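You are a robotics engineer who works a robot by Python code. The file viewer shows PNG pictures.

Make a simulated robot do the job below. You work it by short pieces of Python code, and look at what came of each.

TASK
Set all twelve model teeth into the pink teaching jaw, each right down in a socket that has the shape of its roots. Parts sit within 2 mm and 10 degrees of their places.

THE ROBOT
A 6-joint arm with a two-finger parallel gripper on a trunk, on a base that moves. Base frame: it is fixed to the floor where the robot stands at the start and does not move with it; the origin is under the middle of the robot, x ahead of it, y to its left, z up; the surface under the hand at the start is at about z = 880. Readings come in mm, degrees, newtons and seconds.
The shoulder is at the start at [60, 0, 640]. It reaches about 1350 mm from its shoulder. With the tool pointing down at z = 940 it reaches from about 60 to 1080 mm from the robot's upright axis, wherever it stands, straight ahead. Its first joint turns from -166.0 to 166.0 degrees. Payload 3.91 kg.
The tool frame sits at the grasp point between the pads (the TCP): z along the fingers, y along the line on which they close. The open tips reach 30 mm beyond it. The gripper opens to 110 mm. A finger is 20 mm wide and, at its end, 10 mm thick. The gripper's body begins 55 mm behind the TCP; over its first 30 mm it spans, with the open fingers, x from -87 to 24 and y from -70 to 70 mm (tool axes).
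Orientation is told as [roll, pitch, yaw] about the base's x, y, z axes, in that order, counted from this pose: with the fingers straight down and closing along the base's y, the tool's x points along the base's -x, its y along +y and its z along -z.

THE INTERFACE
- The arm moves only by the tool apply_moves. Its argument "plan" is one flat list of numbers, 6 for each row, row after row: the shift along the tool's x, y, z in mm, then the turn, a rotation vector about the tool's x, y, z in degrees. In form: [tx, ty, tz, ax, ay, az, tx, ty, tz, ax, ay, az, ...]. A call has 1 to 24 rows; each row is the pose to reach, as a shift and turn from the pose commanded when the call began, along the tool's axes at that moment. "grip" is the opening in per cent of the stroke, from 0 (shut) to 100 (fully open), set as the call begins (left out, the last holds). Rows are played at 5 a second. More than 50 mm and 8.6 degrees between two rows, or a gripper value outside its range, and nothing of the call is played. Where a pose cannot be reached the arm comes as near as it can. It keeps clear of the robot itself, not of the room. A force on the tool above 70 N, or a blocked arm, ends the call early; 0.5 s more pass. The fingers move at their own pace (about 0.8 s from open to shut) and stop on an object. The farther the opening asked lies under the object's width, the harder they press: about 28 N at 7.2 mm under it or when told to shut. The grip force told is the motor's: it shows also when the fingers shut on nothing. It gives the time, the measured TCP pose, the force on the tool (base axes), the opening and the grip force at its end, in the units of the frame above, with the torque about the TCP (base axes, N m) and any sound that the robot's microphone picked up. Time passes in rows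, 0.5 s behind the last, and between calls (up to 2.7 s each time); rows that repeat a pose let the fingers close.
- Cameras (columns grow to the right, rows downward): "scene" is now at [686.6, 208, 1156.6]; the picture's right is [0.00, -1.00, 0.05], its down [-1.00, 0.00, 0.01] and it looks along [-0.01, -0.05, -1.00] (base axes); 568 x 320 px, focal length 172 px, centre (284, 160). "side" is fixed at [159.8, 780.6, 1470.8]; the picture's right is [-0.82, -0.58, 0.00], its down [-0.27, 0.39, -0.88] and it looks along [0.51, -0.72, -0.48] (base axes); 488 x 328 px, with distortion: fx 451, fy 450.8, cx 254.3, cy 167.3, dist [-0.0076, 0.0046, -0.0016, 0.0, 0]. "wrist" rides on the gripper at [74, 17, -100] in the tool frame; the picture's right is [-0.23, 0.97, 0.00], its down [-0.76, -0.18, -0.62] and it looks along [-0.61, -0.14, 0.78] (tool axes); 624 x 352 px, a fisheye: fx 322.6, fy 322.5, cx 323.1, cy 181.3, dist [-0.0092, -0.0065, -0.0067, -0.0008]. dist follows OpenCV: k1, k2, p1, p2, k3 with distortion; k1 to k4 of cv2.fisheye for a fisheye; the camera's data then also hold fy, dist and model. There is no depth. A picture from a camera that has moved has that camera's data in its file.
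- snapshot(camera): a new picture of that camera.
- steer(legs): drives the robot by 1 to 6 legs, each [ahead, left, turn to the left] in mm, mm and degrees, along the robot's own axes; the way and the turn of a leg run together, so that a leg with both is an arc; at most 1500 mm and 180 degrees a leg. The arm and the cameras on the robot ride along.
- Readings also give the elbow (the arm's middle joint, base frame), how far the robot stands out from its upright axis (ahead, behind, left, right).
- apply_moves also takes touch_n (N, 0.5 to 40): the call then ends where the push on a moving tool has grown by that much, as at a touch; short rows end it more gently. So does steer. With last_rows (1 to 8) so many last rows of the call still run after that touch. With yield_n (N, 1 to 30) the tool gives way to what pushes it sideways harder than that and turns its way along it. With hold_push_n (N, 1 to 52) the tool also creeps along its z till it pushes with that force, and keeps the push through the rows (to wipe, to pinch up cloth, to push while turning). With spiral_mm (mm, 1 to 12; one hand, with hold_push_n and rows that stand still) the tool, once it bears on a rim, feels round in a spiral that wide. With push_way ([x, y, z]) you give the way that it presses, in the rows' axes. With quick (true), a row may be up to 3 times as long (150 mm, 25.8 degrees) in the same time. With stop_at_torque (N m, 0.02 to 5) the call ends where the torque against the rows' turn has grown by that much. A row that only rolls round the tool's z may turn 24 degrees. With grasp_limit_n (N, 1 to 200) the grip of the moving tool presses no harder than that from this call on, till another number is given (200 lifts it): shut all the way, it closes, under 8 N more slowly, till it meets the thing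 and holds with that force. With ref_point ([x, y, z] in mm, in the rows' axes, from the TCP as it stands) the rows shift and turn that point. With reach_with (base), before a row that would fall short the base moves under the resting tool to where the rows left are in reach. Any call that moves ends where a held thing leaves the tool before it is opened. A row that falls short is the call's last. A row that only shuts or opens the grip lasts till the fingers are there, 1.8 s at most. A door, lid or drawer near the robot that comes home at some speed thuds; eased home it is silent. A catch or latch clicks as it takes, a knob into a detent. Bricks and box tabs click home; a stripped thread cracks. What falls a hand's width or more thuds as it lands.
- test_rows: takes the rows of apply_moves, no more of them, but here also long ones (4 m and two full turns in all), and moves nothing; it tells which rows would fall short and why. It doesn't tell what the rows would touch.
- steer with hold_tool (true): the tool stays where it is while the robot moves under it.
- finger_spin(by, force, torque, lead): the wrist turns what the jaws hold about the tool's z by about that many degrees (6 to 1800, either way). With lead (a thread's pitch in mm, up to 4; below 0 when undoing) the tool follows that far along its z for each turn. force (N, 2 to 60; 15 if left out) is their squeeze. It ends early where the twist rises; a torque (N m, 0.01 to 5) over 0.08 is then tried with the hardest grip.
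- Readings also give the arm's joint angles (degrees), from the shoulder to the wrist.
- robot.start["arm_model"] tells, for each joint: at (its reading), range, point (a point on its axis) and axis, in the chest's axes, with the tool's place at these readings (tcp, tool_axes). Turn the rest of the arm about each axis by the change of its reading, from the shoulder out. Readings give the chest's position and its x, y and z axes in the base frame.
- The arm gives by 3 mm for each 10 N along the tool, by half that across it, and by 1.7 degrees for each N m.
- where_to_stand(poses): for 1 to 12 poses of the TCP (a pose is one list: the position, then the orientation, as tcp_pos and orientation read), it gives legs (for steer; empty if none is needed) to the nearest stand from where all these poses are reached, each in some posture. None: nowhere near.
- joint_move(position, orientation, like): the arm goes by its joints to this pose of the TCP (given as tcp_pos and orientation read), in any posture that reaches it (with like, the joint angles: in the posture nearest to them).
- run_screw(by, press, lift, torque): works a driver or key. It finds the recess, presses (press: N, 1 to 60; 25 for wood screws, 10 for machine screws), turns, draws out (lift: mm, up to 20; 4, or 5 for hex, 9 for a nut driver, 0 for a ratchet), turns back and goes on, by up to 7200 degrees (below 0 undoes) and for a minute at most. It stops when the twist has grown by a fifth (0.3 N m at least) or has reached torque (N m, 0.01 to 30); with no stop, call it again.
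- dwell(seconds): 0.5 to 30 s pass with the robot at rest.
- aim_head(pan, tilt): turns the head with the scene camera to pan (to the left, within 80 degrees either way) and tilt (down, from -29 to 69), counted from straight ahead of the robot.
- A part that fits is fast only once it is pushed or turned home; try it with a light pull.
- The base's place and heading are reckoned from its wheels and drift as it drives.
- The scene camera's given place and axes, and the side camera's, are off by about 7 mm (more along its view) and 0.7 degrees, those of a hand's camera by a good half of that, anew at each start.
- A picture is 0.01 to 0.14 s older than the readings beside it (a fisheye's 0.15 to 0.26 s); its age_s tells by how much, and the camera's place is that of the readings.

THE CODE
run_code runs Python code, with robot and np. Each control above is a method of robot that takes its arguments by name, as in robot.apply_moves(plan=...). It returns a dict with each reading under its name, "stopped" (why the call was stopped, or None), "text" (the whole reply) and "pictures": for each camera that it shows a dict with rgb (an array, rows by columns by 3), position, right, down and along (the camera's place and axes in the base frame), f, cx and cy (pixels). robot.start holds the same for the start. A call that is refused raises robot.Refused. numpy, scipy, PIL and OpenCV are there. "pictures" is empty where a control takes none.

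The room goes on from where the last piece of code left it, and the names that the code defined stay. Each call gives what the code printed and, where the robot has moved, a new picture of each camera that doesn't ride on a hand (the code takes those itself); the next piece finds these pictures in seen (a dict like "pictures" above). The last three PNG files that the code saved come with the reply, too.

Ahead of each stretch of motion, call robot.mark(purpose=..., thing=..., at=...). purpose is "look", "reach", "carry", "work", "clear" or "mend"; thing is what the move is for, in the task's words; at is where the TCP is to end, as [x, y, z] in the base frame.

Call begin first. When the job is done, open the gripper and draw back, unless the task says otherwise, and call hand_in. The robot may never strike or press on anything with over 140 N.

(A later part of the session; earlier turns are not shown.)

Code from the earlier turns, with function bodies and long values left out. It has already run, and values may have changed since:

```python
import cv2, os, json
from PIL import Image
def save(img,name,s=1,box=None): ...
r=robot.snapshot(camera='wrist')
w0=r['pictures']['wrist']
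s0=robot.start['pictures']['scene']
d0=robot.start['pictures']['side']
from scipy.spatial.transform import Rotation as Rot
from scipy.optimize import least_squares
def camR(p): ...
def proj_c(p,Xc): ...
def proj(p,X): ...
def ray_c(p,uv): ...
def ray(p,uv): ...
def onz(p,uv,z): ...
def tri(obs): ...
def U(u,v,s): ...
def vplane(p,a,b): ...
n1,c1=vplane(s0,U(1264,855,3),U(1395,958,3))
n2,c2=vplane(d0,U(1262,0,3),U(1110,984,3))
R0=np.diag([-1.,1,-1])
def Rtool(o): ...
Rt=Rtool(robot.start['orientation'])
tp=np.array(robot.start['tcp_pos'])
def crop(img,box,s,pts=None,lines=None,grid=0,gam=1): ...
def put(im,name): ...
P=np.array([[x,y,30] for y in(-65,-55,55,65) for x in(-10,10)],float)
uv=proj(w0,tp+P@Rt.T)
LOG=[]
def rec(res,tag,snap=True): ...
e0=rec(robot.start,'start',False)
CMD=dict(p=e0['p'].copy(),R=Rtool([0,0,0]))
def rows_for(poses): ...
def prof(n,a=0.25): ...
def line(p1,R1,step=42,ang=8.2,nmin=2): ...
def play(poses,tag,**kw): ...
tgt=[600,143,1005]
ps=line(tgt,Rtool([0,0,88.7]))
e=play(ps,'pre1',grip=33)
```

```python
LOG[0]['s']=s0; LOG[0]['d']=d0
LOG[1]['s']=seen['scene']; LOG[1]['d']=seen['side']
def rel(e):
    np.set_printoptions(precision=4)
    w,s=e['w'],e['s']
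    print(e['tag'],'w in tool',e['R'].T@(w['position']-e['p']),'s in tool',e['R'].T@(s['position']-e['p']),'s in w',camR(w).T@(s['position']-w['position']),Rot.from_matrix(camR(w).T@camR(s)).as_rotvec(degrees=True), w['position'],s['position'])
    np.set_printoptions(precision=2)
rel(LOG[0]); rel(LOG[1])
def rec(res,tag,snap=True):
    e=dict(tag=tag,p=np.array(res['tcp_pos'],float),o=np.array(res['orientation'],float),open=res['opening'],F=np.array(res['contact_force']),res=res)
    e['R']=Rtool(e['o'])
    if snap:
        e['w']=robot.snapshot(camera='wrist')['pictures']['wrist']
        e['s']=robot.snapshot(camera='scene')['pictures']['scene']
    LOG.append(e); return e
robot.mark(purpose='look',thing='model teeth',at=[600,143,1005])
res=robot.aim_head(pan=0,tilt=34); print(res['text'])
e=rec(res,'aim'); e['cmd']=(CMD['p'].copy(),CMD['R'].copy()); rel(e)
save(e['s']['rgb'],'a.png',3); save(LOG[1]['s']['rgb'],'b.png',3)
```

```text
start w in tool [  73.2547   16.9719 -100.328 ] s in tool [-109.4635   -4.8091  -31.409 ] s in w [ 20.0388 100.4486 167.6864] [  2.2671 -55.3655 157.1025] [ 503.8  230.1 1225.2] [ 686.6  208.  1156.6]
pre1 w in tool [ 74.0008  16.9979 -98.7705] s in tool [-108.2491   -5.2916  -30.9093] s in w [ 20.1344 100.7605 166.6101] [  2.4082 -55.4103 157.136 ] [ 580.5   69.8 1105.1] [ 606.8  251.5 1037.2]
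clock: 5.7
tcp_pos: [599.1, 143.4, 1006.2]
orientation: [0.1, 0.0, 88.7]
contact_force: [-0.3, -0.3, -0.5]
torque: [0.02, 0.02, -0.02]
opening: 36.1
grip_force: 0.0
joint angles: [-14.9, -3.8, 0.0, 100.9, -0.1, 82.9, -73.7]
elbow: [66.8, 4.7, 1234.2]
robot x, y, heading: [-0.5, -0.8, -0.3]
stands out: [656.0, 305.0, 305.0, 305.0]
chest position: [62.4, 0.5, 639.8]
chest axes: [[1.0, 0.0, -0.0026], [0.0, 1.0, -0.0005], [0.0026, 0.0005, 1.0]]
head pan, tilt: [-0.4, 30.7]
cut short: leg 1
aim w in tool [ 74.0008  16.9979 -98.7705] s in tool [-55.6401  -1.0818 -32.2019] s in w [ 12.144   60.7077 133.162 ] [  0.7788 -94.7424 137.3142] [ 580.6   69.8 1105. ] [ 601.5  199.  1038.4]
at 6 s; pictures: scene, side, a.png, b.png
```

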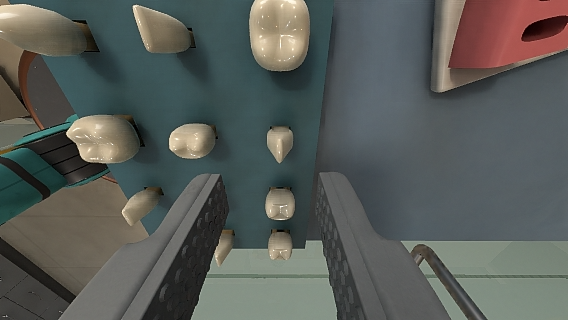

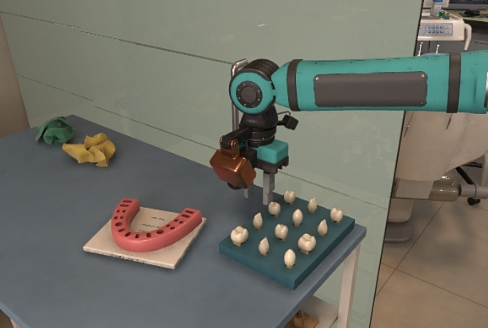

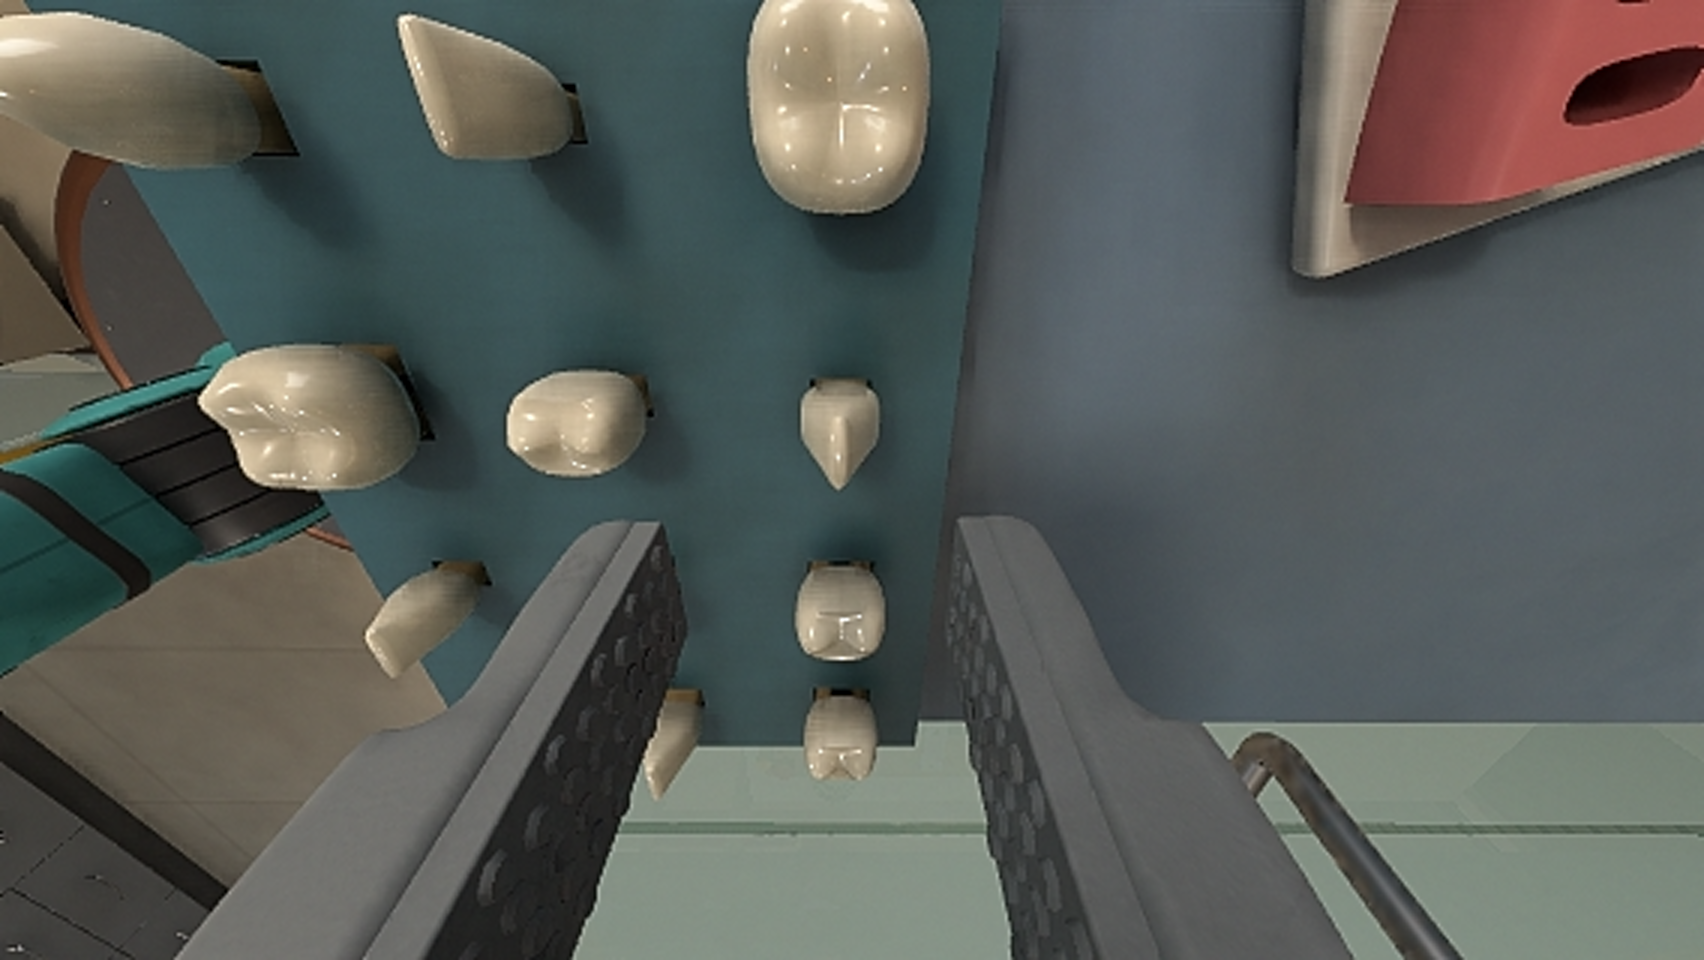

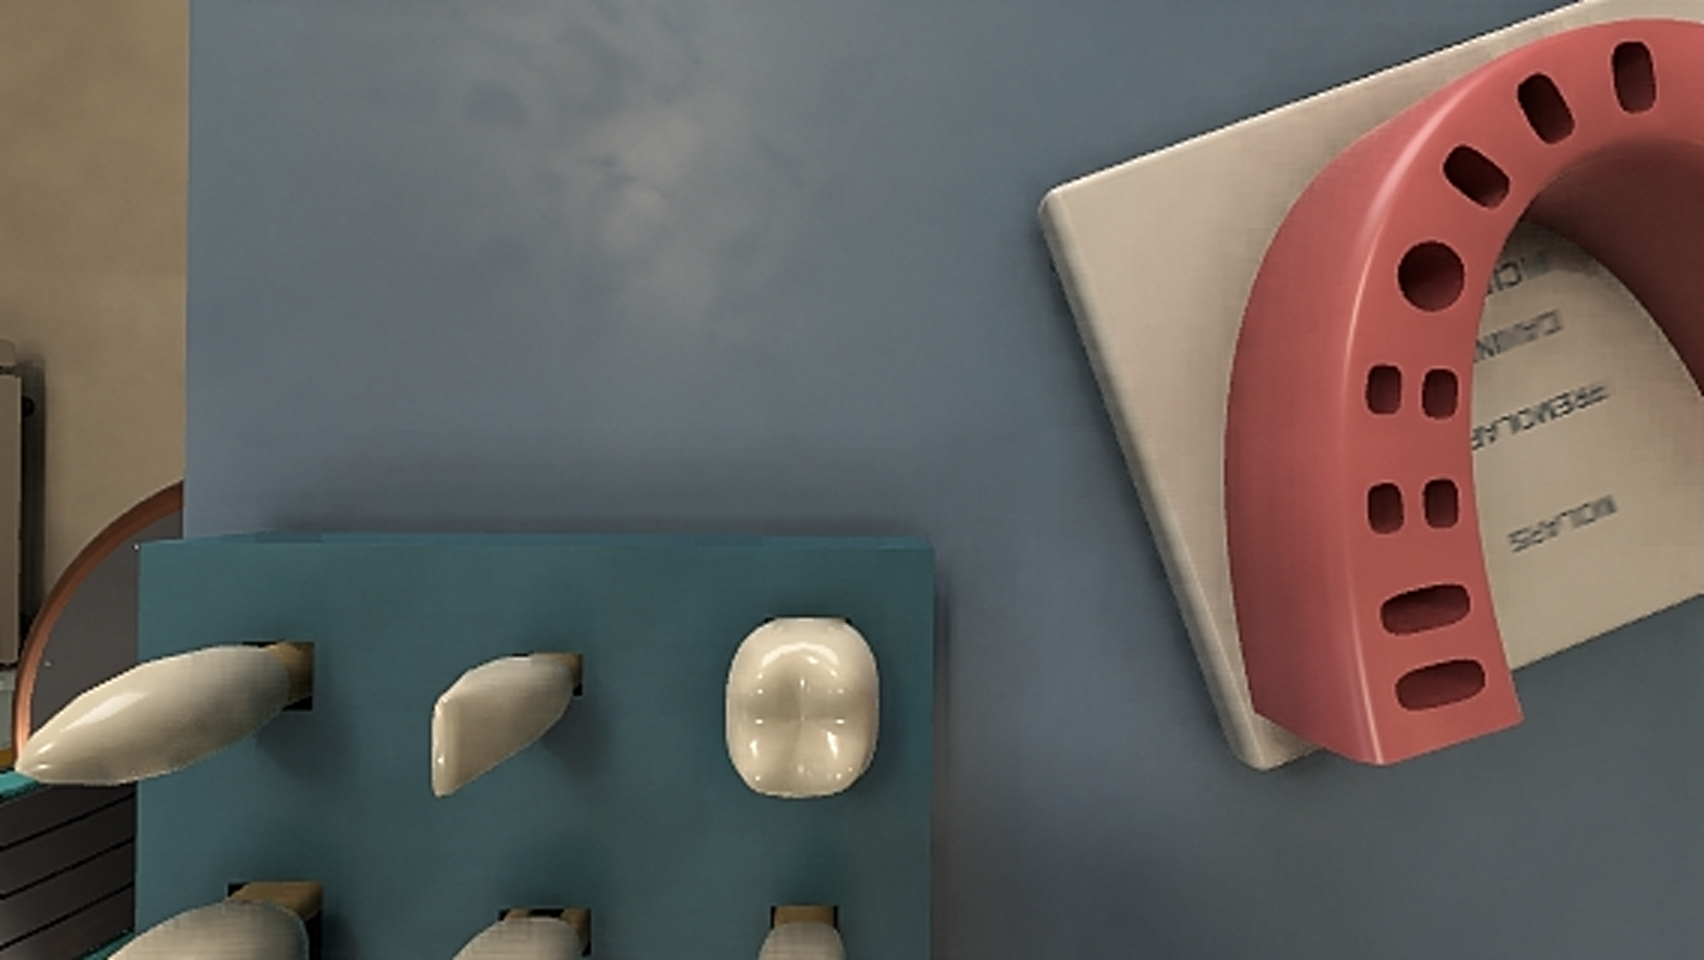

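```python
LOG[2]['d']=seen['side']
robot.mark(purpose='mend',thing='scene camera, clear of the gripper',at=[600,143,1005])
res=robot.aim_head(pan=0,tilt=25); print(res['text'])
e=rec(res,'aim2'); e['cmd']=(CMD['p'].copy(),CMD['R'].copy()); rel(e)
save(e['s']['rgb'],'a.png',3)
d=robot.snapshot(camera='side')['pictures']['side']; e['d']=d
put(np.hstack([crop(LOG[2]['d']['rgb'],(195,100,305,220),7),crop(d['rgb'],(195,100,305,220),7)]),'b.png')
```

```text
clock: 6.7
tcp_pos: [599.1, 143.4, 1006.2]
orientation: [0.1, 0.0, 88.7]
contact_force: [0.4, 0.4, 0.3]
torque: [0.01, -0.02, -0.01]
opening: 36.1
grip_force: 0.1
joint angles: [-14.9, -3.8, 0.0, 100.9, -0.1, 82.9, -73.7]
elbow: [66.8, 4.7, 1234.2]
robot x, y, heading: [-0.5, -0.8, -0.3]
stands out: [656.0, 305.0, 305.0, 305.0]
chest position: [62.4, 0.5, 639.8]
chest axes: [[1.0, 0.0, -0.0026], [0.0, 1.0, -0.0005], [0.0026, 0.0005, 1.0]]
head pan, tilt: [0.0, 25.1]
aim2 w in tool [ 74.0008  16.9979 -98.7705] s in tool [-65.3286  -0.466  -29.8009] s in w [ 14.9707  66.4902 140.8168] [  2.2064 -88.002  141.808 ] [ 580.6   69.8 1105. ] [ 601.1  208.7 1036. ]
at 7 s; pictures: scene, side, a.png, b.png
```

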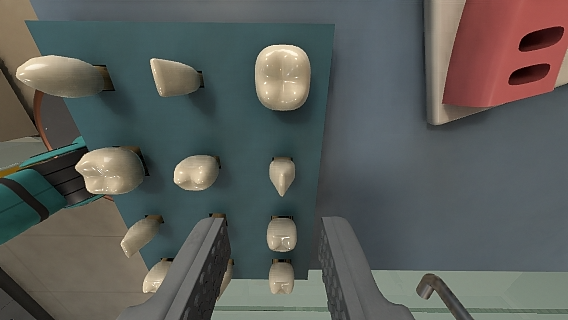

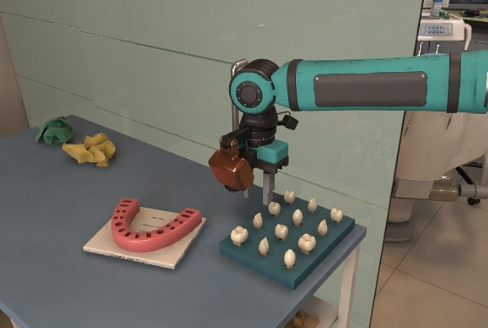

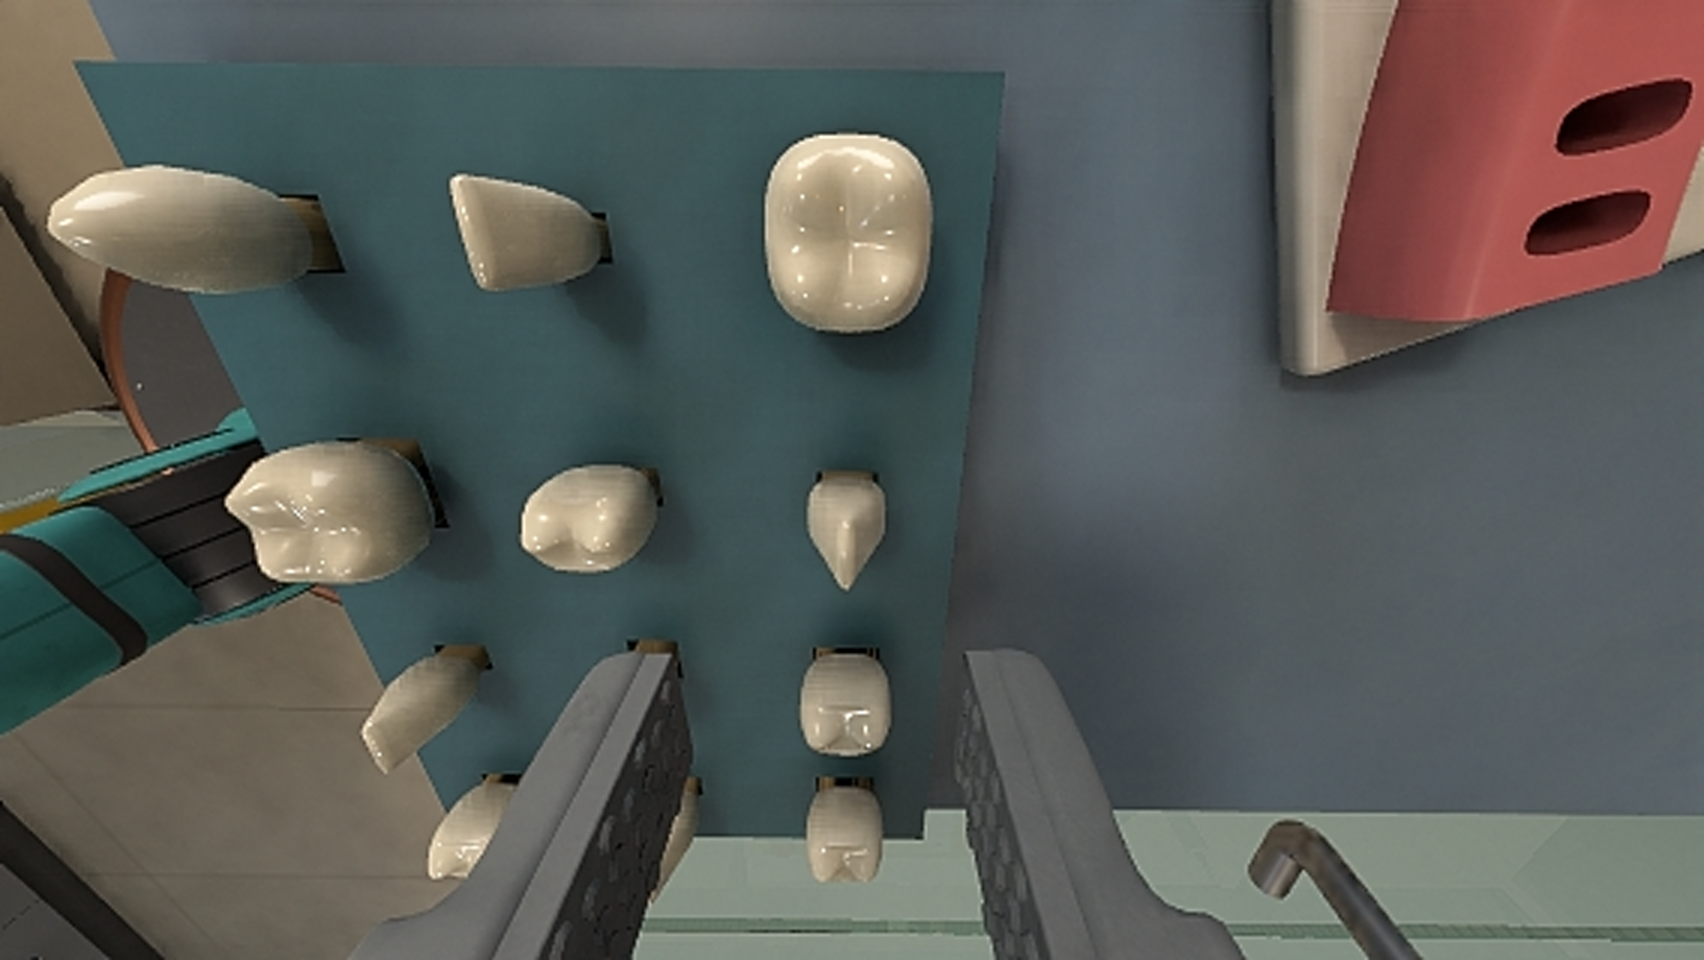

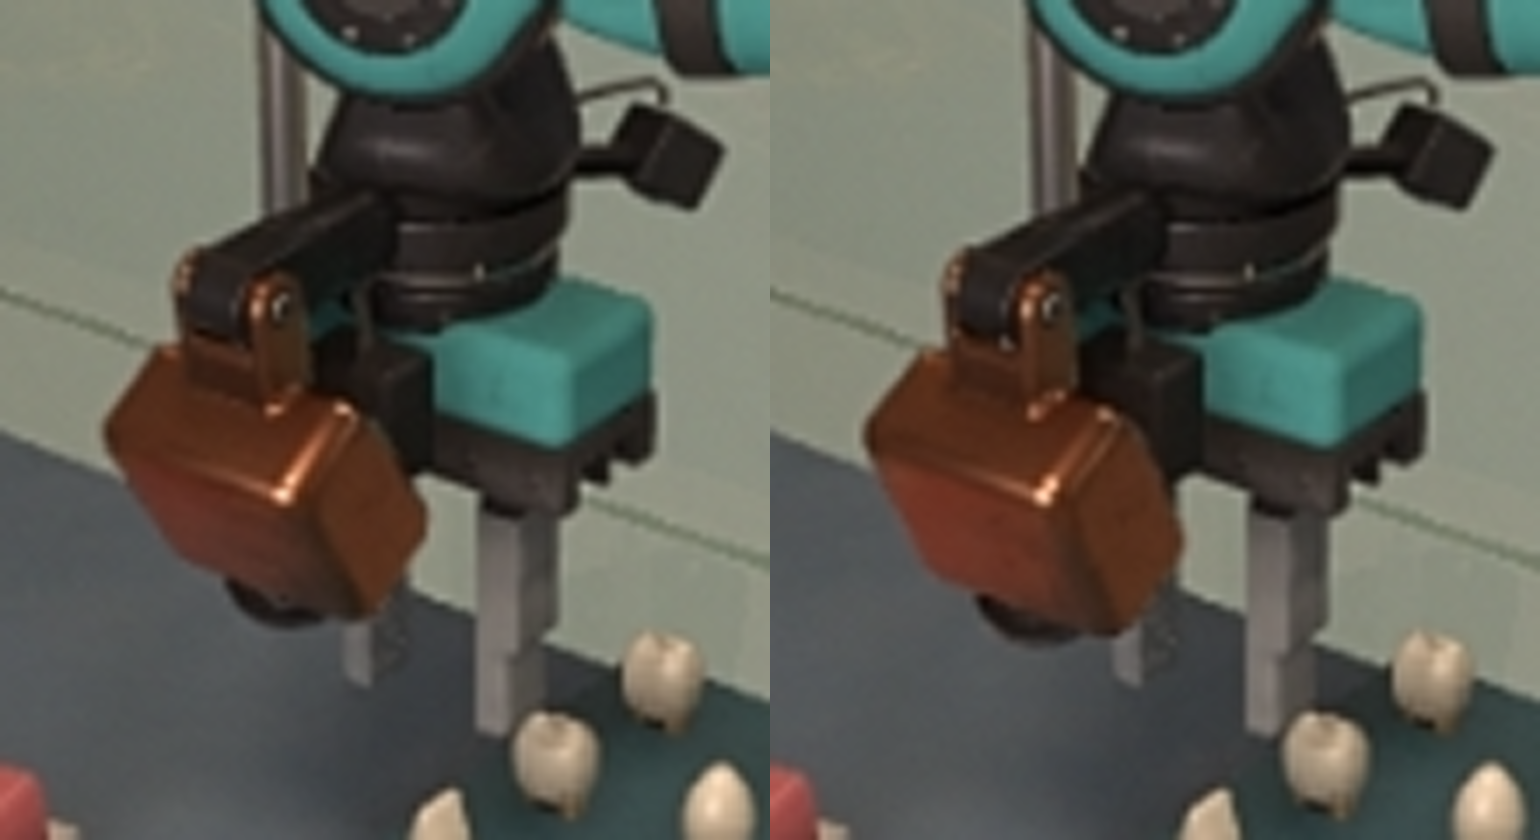

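```python
s3=LOG[3]['s']; w3=LOG[3]['w']
put(np.vstack([np.hstack([crop(s3['rgb'],(190,205,250,265),12,grid=5),crop(s3['rgb'],(300,205,360,265),12,grid=5)]),
 np.hstack([crop(w3['rgb'],(240,110,300,170),12,grid=5),crop(w3['rgb'],(335,90,395,150),12,grid=5)])]),'a.png')
from scipy import ndimage as ndi
def holes(img):
    f=img.astype(float); red=(f[...,0]>1.45*f[...,1]+2)
    red=ndi.binary_fill_holes(ndi.binary_closing(red,iterations=1))
    bg=ndi.grey_closing(f[...,0],size=(25,25))
    m=red&(f[...,0]<0.62*bg)
    l,n=ndi.label(m); out=[]
    for i in range(1,n+1):
        yy,xx=np.nonzero(l==i)
        if len(xx)>12: out.append((round(xx.mean(),1),round(yy.mean(),1),len(xx)))
    return out
for nm,p in (('s0',s0),('w0',w0),('s1',LOG[1]['s']),('w1',LOG[1]['w']),('s3',s3)):
    print(nm,[tuple(float(v) for v in h) for h in holes(p['rgb'])])
cs=[(s0,(258.5,194)),(w0,(348,84)),(LOG[1]['s'],(311,182)),(LOG[1]['s'],(47,181)),(w3,(303,185)),(w3,(513,151)),(s3,(334,24)),(s3,(25,20)),(s3,(307,279)),(s0,(422,198))]
tiles=[crop(p['rgb'],(int(c[0])-10,int(c[1])-10,int(c[0])+11,int(c[1])+11),14,grid=5) for p,c in cs]
put(np.vstack([np.hstack(tiles[:5]),np.hstack(tiles[5:])]),'b.png')
```

```text
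s0 [(241.3, 6.1, 81.0), (229.6, 11.0, 89.0), (212.2, 15.3, 40.0), (217.6, 23.5, 42.0), (196.4, 27.0, 41.0), (216.0, 57.4, 708.0), (203.3, 34.3, 42.0), (186.8, 45.1, 107.0), (178.7, 61.5, 79.0), (177.4, 78.2, 78.0), (182.8, 94.3, 75.0), (211.0, 101.6, 29.0), (194.6, 107.0, 73.0), (279.0, 116.1, 87.0), (211.3, 115.4, 108.0), (266.5, 118.1, 92.0), (231.2, 114.6, 44.0), (249.3, 115.0, 38.0), (230.4, 124.3, 43.0), (249.6, 124.6, 43.0), (14.6, 257.3, 449.0)]
w0 [(391.6, 158.3, 32.0), (411.9, 162.3, 81.0), (370.2, 162.0, 33.0), (429.0, 166.4, 57.0), (353.3, 170.6, 75.0), (391.5, 167.1, 33.0), (372.2, 170.1, 33.0), (340.6, 175.0, 70.0), (440.4, 174.5, 50.0), (420.2, 200.0, 369.0), (445.0, 186.0, 42.0), (443.6, 198.2, 35.0), (436.1, 210.7, 47.0)]
s1 [(544.1, 25.1, 285.0), (514.6, 35.7, 284.0), (491.5, 58.3, 293.0), (523.4, 80.3, 203.0), (476.6, 91.5, 399.0), (552.7, 107.3, 13.0), (562.8, 118.1, 94.0), (460.8, 129.4, 167.0), (479.6, 130.6, 170.0), (479.9, 167.4, 164.0), (461.3, 168.9, 172.0), (43.8, 172.9, 163.0), (474.7, 202.5, 365.0), (6.2, 226.7, 99.0), (479.7, 227.6, 363.0)]
w1 [(610.8, 4.0, 33.0), (532.2, 24.4, 20.0), (186.6, 162.0, 62.0), (165.4, 177.9, 188.0), (172.8, 196.0, 141.0), (184.8, 209.4, 126.0), (129.4, 236.9, 367.0), (203.2, 225.1, 38.0), (193.4, 227.9, 47.0), (101.9, 248.6, 44.0), (113.2, 256.4, 40.0), (616.6, 343.6, 14.0)]
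s3 [(540.7, 38.6, 737.0), (528.6, 73.9, 583.0), (38.2, 92.9, 35.0), (34.7, 124.0, 21.0)]
at 7 s; pictures: a.png, b.png
```

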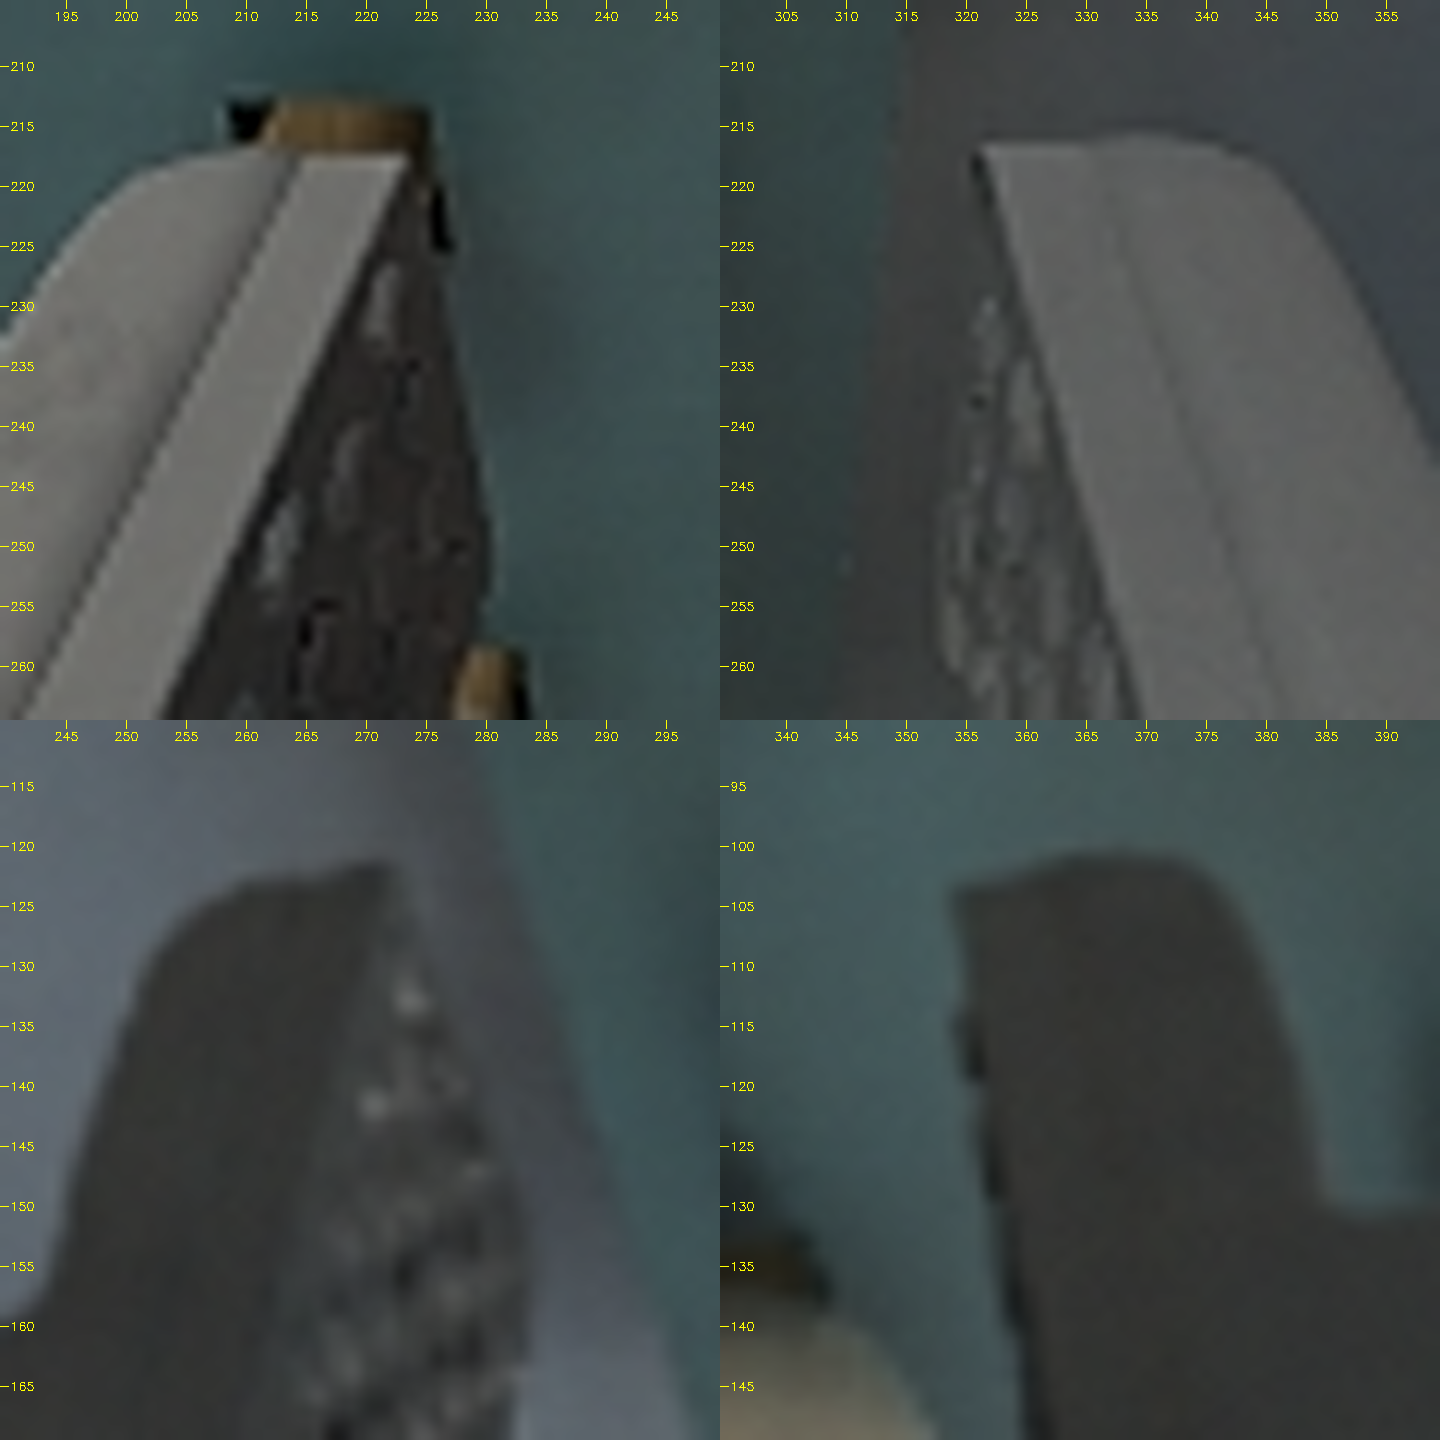

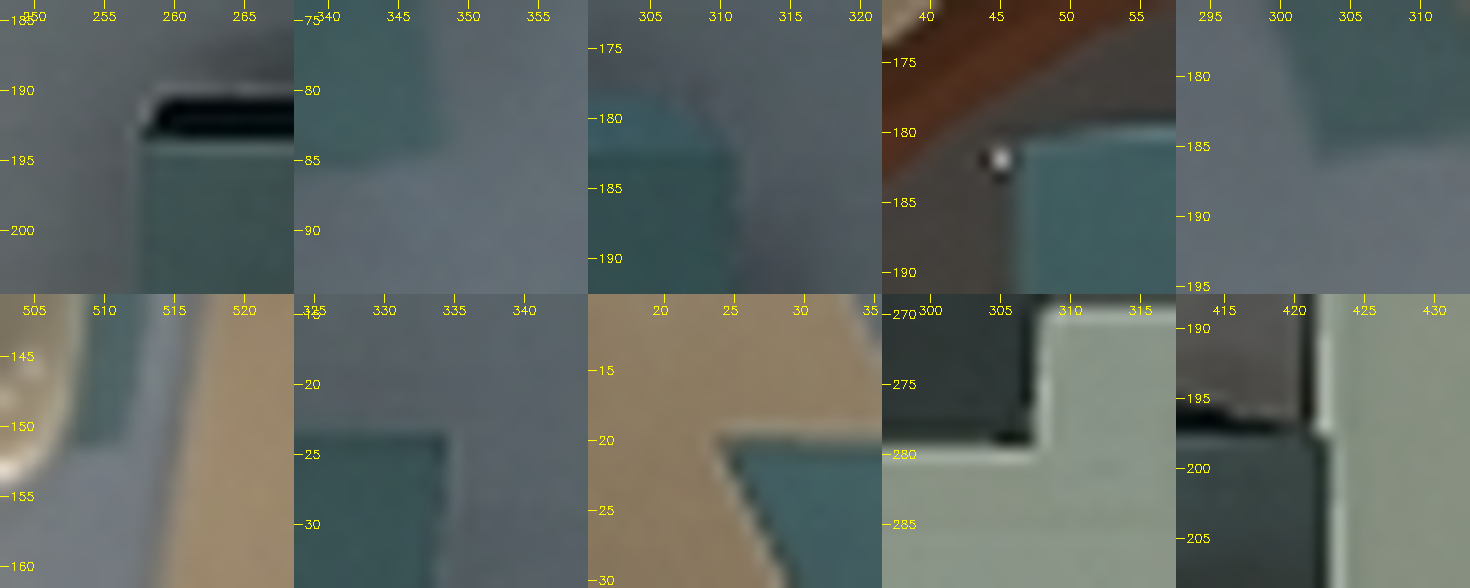

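```python
HN=['Mn_b','Mn_f','P2n_o','P2n_i','P1n_o','P1n_i','Cn','I1','I2','I3','I4','Cf','P1f_o','P1f_i','P2f_o','P2f_i','Mf_f','Mf_b']
OB={ # (station,log index,cam): {name:uv}
(0,0,'s'):dict(Mf_b=(241.3,6.1),Mf_f=(229.6,11),P2f_o=(212.2,15.3),P2f_i=(217.6,23.5),P1f_o=(196.4,27),P1f_i=(203.3,34.3),Cf=(186.8,45.1),I4=(178.7,61.5),I3=(177.4,78.2),I2=(182.8,94.3),I1=(194.6,107),Cn=(211.3,115.4),P1n_i=(231.2,114.6),P1n_o=(230.4,124.3),P2n_i=(249.3,115),P2n_o=(249.6,124.6),Mn_f=(266.5,118.1),Mn_b=(279,116.1),A=(257.6,193.5),C=(422.7,197.8)),
(0,0,'w'):dict(P1n_o=(391.6,158.3),Cn=(411.9,162.3),P2n_o=(370.2,162),I1=(429,166.4),Mn_f=(353.3,170.6),P1n_i=(391.5,167.1),P2n_i=(372.2,170.1),Mn_b=(340.6,175),I2=(440.4,174.5),I3=(445,186),I4=(443.3,198.2),Cf=(436.1,210.7),A=(348.3,84.3)),
(1,1,'s'):dict(I3=(544.1,25.1),I2=(514.6,35.7),I1=(491.5,58.3),Cn=(476.6,91.5),P1n_o=(460.8,129.4),P1n_i=(479.6,130.6),P2n_i=(479.9,167.4),P2n_o=(461.3,168.9),Mn_f=(474.7,202.5),Mn_b=(479.7,227.6),A=(311.2,182.6),B=(46.4,180.7)),
(1,1,'w'):dict(Mn_b=(172.8,196),Mn_f=(184.8,209.4),P2n_i=(193.4,227.9),Mf_b=(101.9,248.6),Mf_f=(113.2,256.4),A=(302.7,186.2),B=(511.3,151.3)),
(1,3,'s'):dict(Mn_f=(540.7,38.6),Mn_b=(528.6,73.9),A=(334.6,23.5),B=(23.9,19.7),C=(307.3,279.5))}
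FO=[(0,'w',1,-1,(202.5,138.2),.5),(0,'w',-1,-1,(218,168),.8),(0,'w',1,1,(434,90),.5),(0,'w',-1,1,(436.5,127),.8),
(1,'w',1,-1,(272.3,121.0),.5),(1,'w',1,1,(353.6,103.3),.5),(1,'w',-1,-1,(283.7,153),2),
(3,'s',-1,1,(223.6,217.2),.5),(3,'s',-1,-1,(321.0,216.4),.5),(3,'s',1,1,(230.5,251),2),(3,'s',1,-1,(317.3,251),3)]
def rv(v): return Rot.from_rotvec(v,degrees=True).as_matrix()
def nomrel(i,c):
    e=LOG[i]; return e['R'].T@(e[c]['position']-e['p']), e['R'].T@camR(e[c])
Wn=(np.array([73.8,17,-99.7]),nomrel(1,'w')[1])
names=HN+['A','B','C']
X0=np.array([onz(s0,OB[(0,0,'s')][n],924 if n in HN else 904)[0][:2] if n!='B' else [460,235] for n in names])
def unpack(x):
    d={}; d['w']=x[0:6]; d['s']=x[6:12]; d['st']=x[12:24].reshape(2,6); d['sn']=x[24:42].reshape(3,6); d['zj'],d['zt'],d['a'],d['ft'],d['dh']=x[42:47]; d['X']=x[47:].reshape(-1,2); return d
def camtool(d,i,c):
    if c=='w': p,R=Wn; return p+R@d['w'][:3],R@rv(d['w'][3:])
    p,R=nomrel(i,'s'); n=d['sn'][{0:0,1:1,3:2}[i]]; return p+R@d['s'][:3]+n[:3],R@rv(d['s'][3:]+n[3:])
def res0(x,v=False):
    d=unpack(x); r=[d['w']/[3,3,4,.4,.4,.4],d['s']/[5,5,8,.7,.7,.7],(d['st']/[.6,.6,.6,.1,.1,.1]).ravel(),(d['sn']/[.6,.6,.6,.1,.1,.1]).ravel(),[(d['a']-9.7)/.5,(d['ft']-30)/.5,d['dh']/.5]]
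    for (st,i,c),ob in OB.items():
        e=LOG[i]; hp=e['p']+d['st'][st,:3]; hR=e['R']@rv(d['st'][st,3:]); cp,cR=camtool(d,i,c)
        X=np.array([np.r_[d['X'][names.index(n)],d['zj'] if n in HN else d['zt']] for n in ob])
        q=proj_c(e[c],((X-hp)@hR-cp)@cR)-np.array(list(ob.values())); r.append(q.ravel()/.3)
        if v: print(st,i,c,np.abs(q).max(),q.std())
    for i,c,sx,sy,uv,sg in FO:
        cp,cR=camtool(d,i,c); X=np.array([sx*d['a'],sy*(LOG[i]['open']/2+d['dh']),d['ft']]); q=proj_c(LOG[i][c],(X-cp)@cR)[0]-uv; r.append(q/sg)
        if v: print(i,c,sx,sy,q)
    return np.concatenate(r)
x0=np.r_[np.zeros(42),924,904,9.7,30,0,X0.ravel()]
sol=least_squares(res0,x0); res0(sol.x,True); D0=unpack(sol.x)
sd=unpack(np.sqrt(np.diag(np.linalg.inv(sol.jac.T@sol.jac))))
for k in D0:
    if k!='X': print(k,D0[k],'+-',sd[k])
for n,X,s_ in zip(names,D0['X'],sd['X']): print(n,X,s_)
print(camtool(D0,3,'s'),camtool(D0,1,'w'))
```

```text
0 0 s 0.217701009443374 0.07689276678685733
0 0 w 0.21348613469984912 0.10040428863489798
1 1 s 0.1316192717127933 0.0520157878317182
1 1 w 0.2533382718049779 0.13345474214355135
1 3 s 0.11096509078350891 0.04708910061065042
0 w 1 -1 [ 0.13 -0.08]
0 w -1 -1 [-0.3   0.69]
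0 w 1 1 [-0.02 -0.11]
0 w -1 1 [-0.52 -0.55]
1 w 1 -1 [ 0.12 -0.24]
1 w 1 1 [0.12 0.32]
1 w -1 -1 [0.79 1.56]
3 s -1 1 [ 0.09 -0.17]
3 s -1 -1 [0.02 0.15]
3 s 1 1 [0.09 0.23]
3 s 1 -1 [ 0.14 -0.09]
w [ 2.72  1.74  0.74 -0.28  0.15 -0.21] +- [0.38 0.55 0.69 0.16 0.13 0.11]
s [ 4.42  4.28 11.27  0.61 -0.34  0.36] +- [0.46 0.58 0.73 0.14 0.12 0.14]
st [[ 0.01  0.18 -0.02 -0.01 -0.01 -0.02]
 [-0.01 -0.18  0.02 -0.04  0.    0.02]] +- [[0.51 0.5  0.53 0.09 0.09 0.08]
 [0.51 0.5  0.53 0.09 0.09 0.08]]
sn [[ 0.56 -0.13  0.2  -0.04 -0.    0.03]
 [ 0.01  0.32  0.03  0.05 -0.02  0.01]
 [-0.53 -0.26  0.07  0.    0.01 -0.03]] +- [[0.48 0.46 0.49 0.09 0.09 0.09]
 [0.43 0.42 0.42 0.09 0.08 0.08]
 [0.44 0.41 0.4  0.09 0.08 0.07]]
zj 922.1766035629809 +- 0.9103459528293226
zt 904.4667739028724 +- 0.948147040811316
a 9.629969175689311 +- 0.15005477234431214
ft 29.81491352034511 +- 0.4806611356301473
dh 0.777866423138742 +- 0.15477312095328333
Mn_b [738.5 199.7] [0.82 0.65]
Mn_f [735.66 215.81] [0.82 0.66]
P2n_o [727.46 237.39] [0.81 0.69]
P2n_i [739.74 237.98] [0.85 0.71]
P1n_o [727.84 262.36] [0.83 0.74]
P1n_i [740.31 261.23] [0.87 0.75]
Cn [739.03 286.16] [0.89 0.81]
I1 [749.63 307.1 ] [0.95 0.88]
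I2 [765.61 321.52] [1.02 0.95]
I3 [785.97 328.19] [1.11 0.99]
I4 [807.27 326.32] [1.21 1.04]
Cf [828.31 316.24] [1.29 1.04]
P1f_o [851.56 304.14] [1.39 1.08]
P1f_i [842.49 295.58] [1.34 1.05]
P2f_o [867.06 284.26] [1.45 1.06]
P2f_i [856.77 277.53] [1.39 1.03]
Mf_f [873.26 262.15] [1.43 1.  ]
Mf_b [880.12 247.33] [1.46 0.98]
A [635.11 229.8 ] [0.6 0.6]
B [455.73 237.55] [0.94 0.75]
C [625.17  -9.01] [0.78 1.35]
(array([-57.18,  -5.14, -21.36]), array([[ 0.01,  0.91,  0.42],
       [-1.  ,  0.01,  0.01],
       [ 0.  , -0.42,  0.91]])) (array([  71.4 ,   19.23, -100.2 ]), array([[-0.23, -0.76, -0.61],
       [ 0.97, -0.18, -0.14],
       [-0.  , -0.63,  0.78]]))
at 7 s; pictures: none, as the robot has not moved
```

```python
def mkcam(pic,hp,hR,cp,cR):
    q=dict(pic); R=hR@cR; q['position']=hp+hR@cp; q['right'],q['down'],q['along']=R.T; return q
V={}
for (st,i,c) in OB:
    e=LOG[i]; V[c+str(i)]=mkcam(e[c],e['p']+D0['st'][st,:3],e['R']@rv(D0['st'][st,3:]),*camtool(D0,i,c))
XY=dict(zip(names,D0['X'])); ZT=D0['zt']; ZJ=D0['zj']
ta=np.radians(-2.42); ex=np.array([np.cos(ta),np.sin(ta),0]); ey=np.array([-np.sin(ta),np.cos(ta),0]); ez=np.array([0,0,1.])
KIND=['MIPP','IPCI','CMIP']
def slot(r,c): return np.r_[XY['A'],ZT]-ex*(30+60*r)-ey*(30+60*c)
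def toothmask(p,X,S=4):
    uv=proj(p,X+ez*20)[0]; H,W=p['rgb'].shape[:2]
    if not(3<uv[0]<W-3 and 3<uv[1]<H-3): return None
    if 'lab' not in p:
        f=cv2.resize(p['rgb'].astype(np.float32),None,fx=S,fy=S,interpolation=cv2.INTER_LINEAR)
        m=((f[...,0]-f[...,1])>-8)&(f[...,0]>45)
        p['lab']=ndi.label(ndi.binary_opening(m,iterations=3))[0]
    l=p['lab'][int(uv[1]*S),int(uv[0]*S)]
    if l==0: return None
    yy,xx=np.nonzero(p['lab']==l)
    if len(xx)>4500*S*S or xx.min()<5 or yy.min()<5 or xx.max()>W*S-6 or yy.max()>H*S-6: return None
    return (cv2.convexHull(np.c_[xx,yy].astype(np.int32))[:,0]+.5)/S-.5
SIL=[]
for k,p in V.items():
    for r_ in range(3):
        for c_ in range(4):
            h=toothmask(p,slot(r_,c_))
            if h is not None: SIL.append((k,r_,c_,h))
print([(k,r_,c_,KIND[r_][c_]) for k,r_,c_,h in SIL])
def showsil(k,box,s):
    p=V[k]; return crop(p['rgb'],box,s,lines=[np.r_[h,h[:1]] for kk,r_,c_,h in SIL if kk==k]+[proj(p,[slot(r_,c_),slot(r_,c_)+ez*35]) for r_ in range(3) for c_ in range(4)])
put(showsil('s3',(0,20,340,310),4),'a.png'); put(showsil('w1',(270,10,540,200),5),'b.png')
```

```text
[('s0', 0, 0, 'M'), ('s0', 0, 1, 'I'), ('s0', 0, 2, 'P'), ('s0', 0, 3, 'P'), ('s0', 1, 0, 'I'), ('s0', 1, 1, 'P'), ('s0', 1, 2, 'C'), ('s0', 1, 3, 'I'), ('w0', 0, 0, 'M'), ('w0', 0, 1, 'I'), ('w0', 0, 2, 'P'), ('w0', 0, 3, 'P'), ('w0', 1, 1, 'P'), ('w0', 1, 2, 'C'), ('w0', 1, 3, 'I'), ('s1', 0, 0, 'M'), ('s1', 1, 0, 'I'), ('w1', 0, 0, 'M'), ('w1', 0, 1, 'I'), ('w1', 1, 1, 'P'), ('w1', 2, 1, 'M'), ('s3', 0, 0, 'M'), ('s3', 0, 1, 'I'), ('s3', 0, 2, 'P'), ('s3', 0, 3, 'P'), ('s3', 1, 0, 'I'), ('s3', 1, 1, 'P')]
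at 7 s; pictures: a.png, b.png
```

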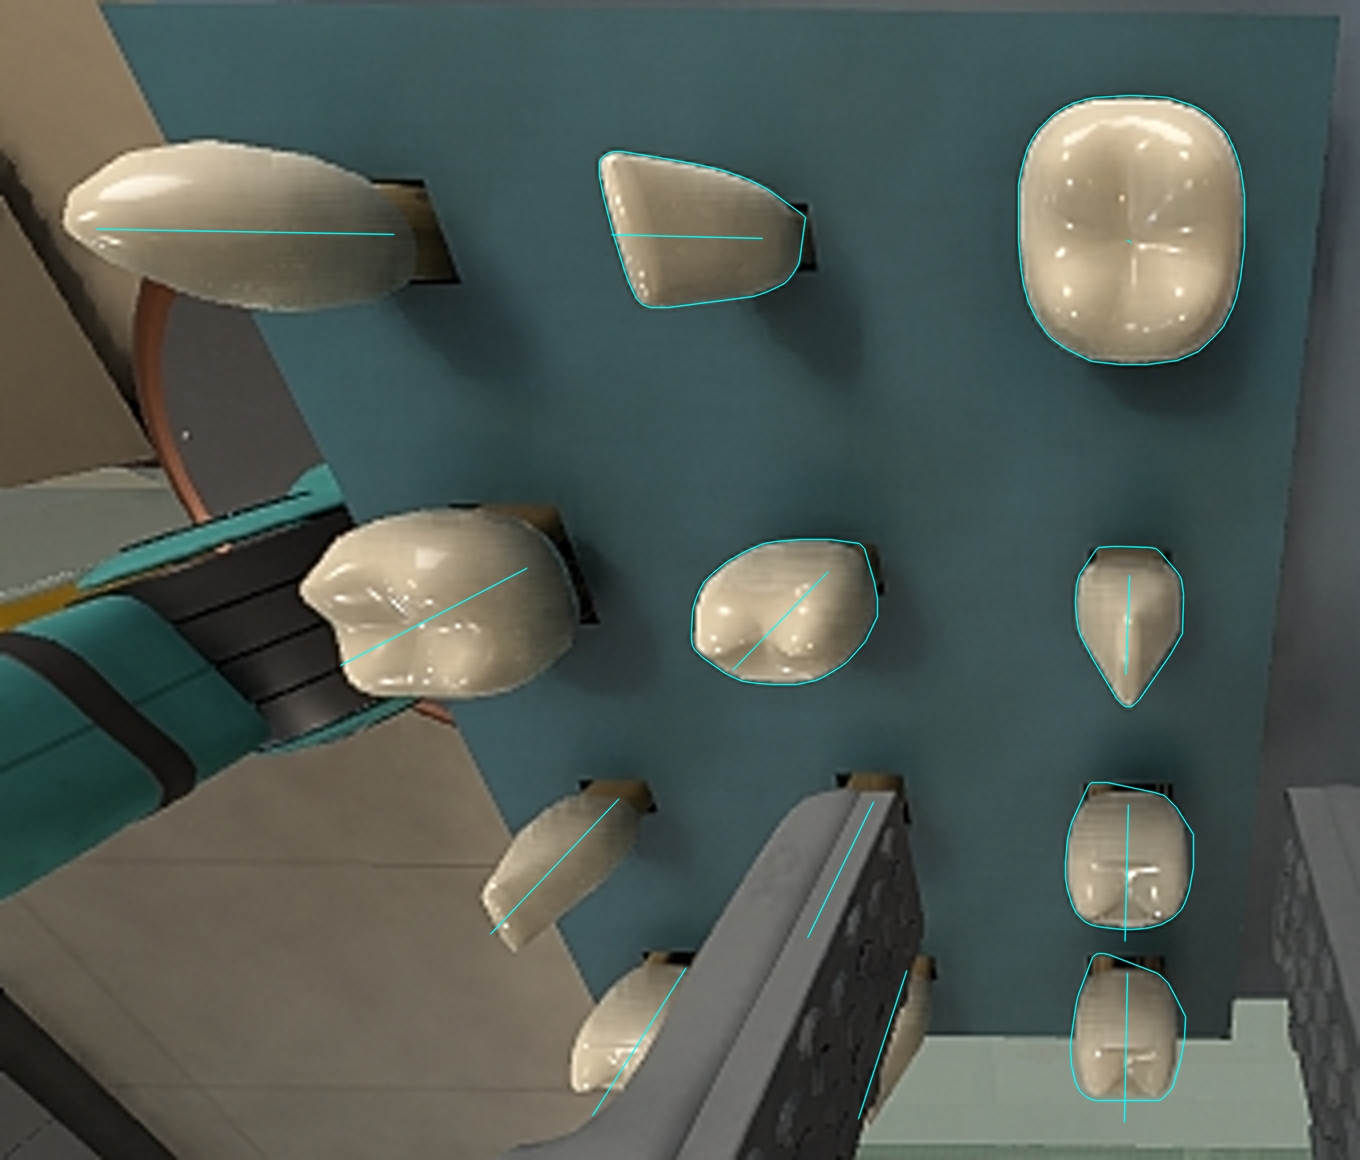

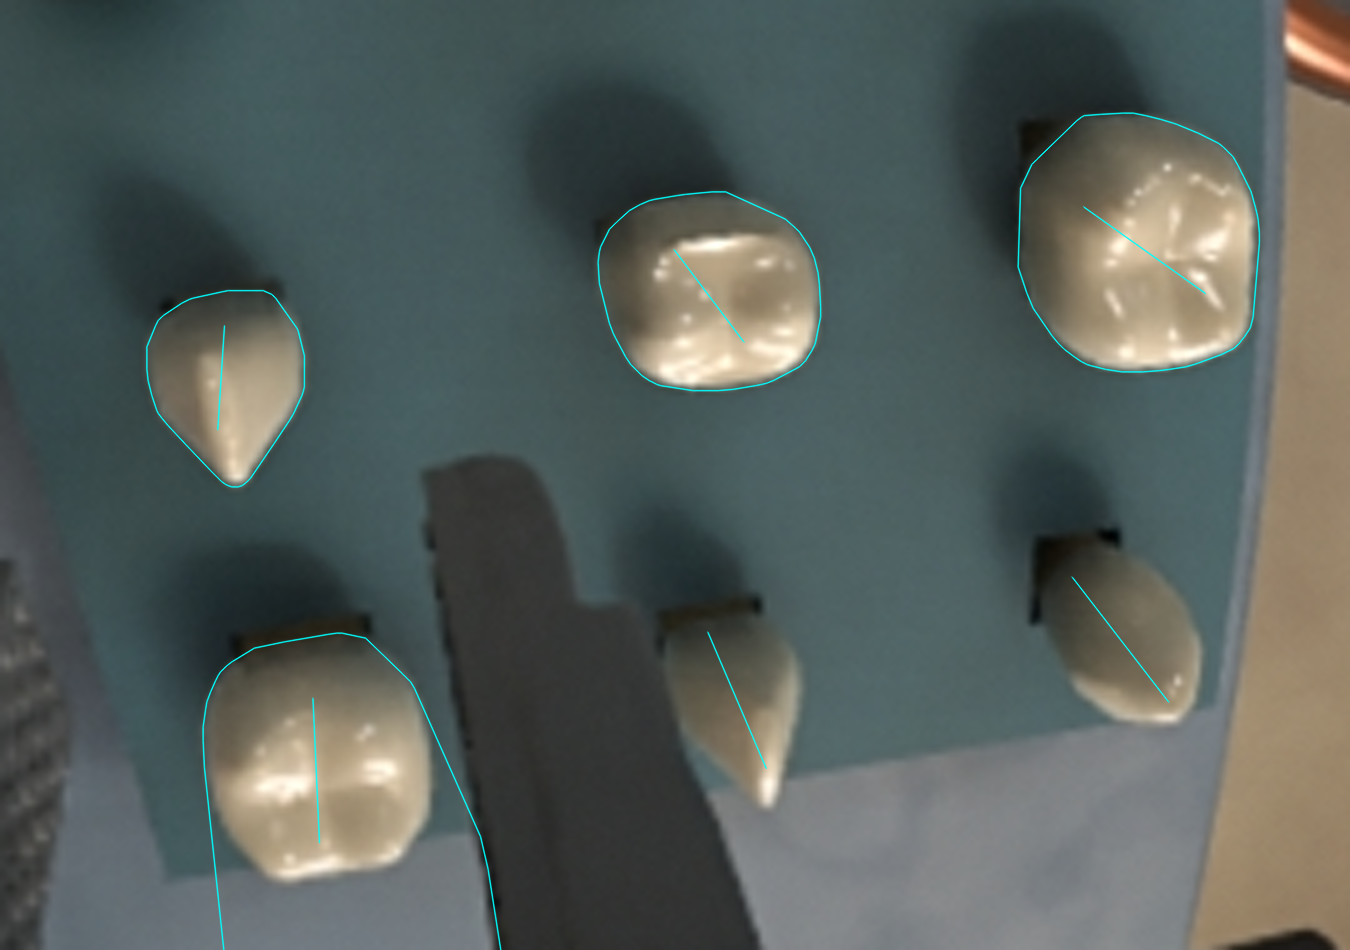

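```python
TH=np.linspace(0,2*np.pi,48,endpoint=False)
def se(a,b,n,th=TH):
    c,s=np.cos(th),np.sin(th); r=(np.abs(c)**n+np.abs(s)**n)**(-1/n); return np.c_[a*r*c,b*r*s]
DIRS=np.c_[np.cos(TH),np.sin(TH)]
from scipy.interpolate import PchipInterpolator
KN=np.array([0,.17,.34,.5,.67,.84,1.]); TT=np.linspace(0,1,19)
def loft(q):
    z0,z1,n=q[:3]; a=PchipInterpolator(KN,q[3:10])(TT); b=PchipInterpolator(KN,q[10:17])(TT)
    return np.vstack([np.c_[se(a_,b_,n),np.full(len(TH),z0+(z1-z0)*t)] for a_,b_,t in zip(a,b,TT)])
init={'I':[6,36,2.8,7,8,8,7,5,3,1,4,6,7,8,8,8,8],'P':[6,30,2.8,9,10,11,11,11,10,8,6,8,9,9,9,9,7],'M':[6,30,2.8,11,13,14,14,14,13,10,12,14,15,15,15,14,11],'C':[6,40,2.2,7,8,9,9,7,5,1,7,8,9,9,8,6,2]}
SH={}
for kind in 'IPMC':
    ob=[o for o in SIL if KIND[o[1]][o[2]]==kind and o[:3] not in(('w1',0,0),)]
    ids=sorted({o[1:3] for o in ob}); q0=np.array(init[kind],float)
    def f(x):
        M=loft(x[:17]); r=[(x[:17]-q0)/np.r_[1.5,5,.4,[3]*14],x[17:]/.5,np.diff(x[3:10],3)/.7,np.diff(x[10:17],3)/.7]
        for k,r_,c_,h in ob:
            o=x[17:].reshape(-1,2)[ids.index((r_,c_))]
            X=slot(r_,c_)+(M+np.r_[o,0])@np.array([ex,ey,ez])
            r.append(((proj(V[k],X)@DIRS.T).max(0)-(h@DIRS.T).max(0)+.4)/.5)
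        return np.concatenate(r)
    so=least_squares(f,np.r_[q0,np.zeros(2*len(ids))],loss='soft_l1',max_nfev=40); SH[kind]=so.x[:17]
    print(kind,'z0,z1,n',so.x[:3],'BL',so.x[3:10],'MD',so.x[10:17],'rms',np.median(np.abs(so.fun))); print(dict(zip(ids,so.x[17:].reshape(-1,2))))
```

```text
I z0,z1,n [-1.67 33.27  3.08] BL [6.53 8.65 9.45 8.96 7.18 4.64 0.66] MD [5.11 5.89 7.22 8.15 8.57 8.66 7.48] rms 0.4835515627573159
{(0, 1): array([-0.02,  0.67]), (1, 0): array([0.08, 0.27]), (1, 3): array([0.08, 0.03])}
P z0,z1,n [ 0.37 28.02  2.64] BL [10.54 11.63 12.53 13.09 13.18 12.01  9.76] MD [ 7.24  8.96 10.34 10.74 10.57 10.36  5.86] rms 0.5986727164544845
{(0, 2): array([0.22, 0.59]), (0, 3): array([-0.05,  0.17]), (1, 1): array([-0.25,  0.28])}
M z0,z1,n [ 3.92 27.85  2.75] BL [12.64 14.27 15.14 15.49 15.07 13.74 11.65] MD [10.52 14.65 16.74 16.82 16.06 14.38 12.07] rms 0.29316097316253154
{(0, 0): array([0.2 , 0.32]), (2, 1): array([-0.81,  0.37])}
C z0,z1,n [ 2.64 37.42  2.68] BL [ 7.82  9.55 10.33 10.22  8.83  6.01  1.57] MD [9.62 9.37 9.12 8.68 7.68 5.65 1.94] rms 0.4228811385196878
{(1, 2): array([0.14, 0.83])}
at 7 s; pictures: none, as the robot has not moved
```

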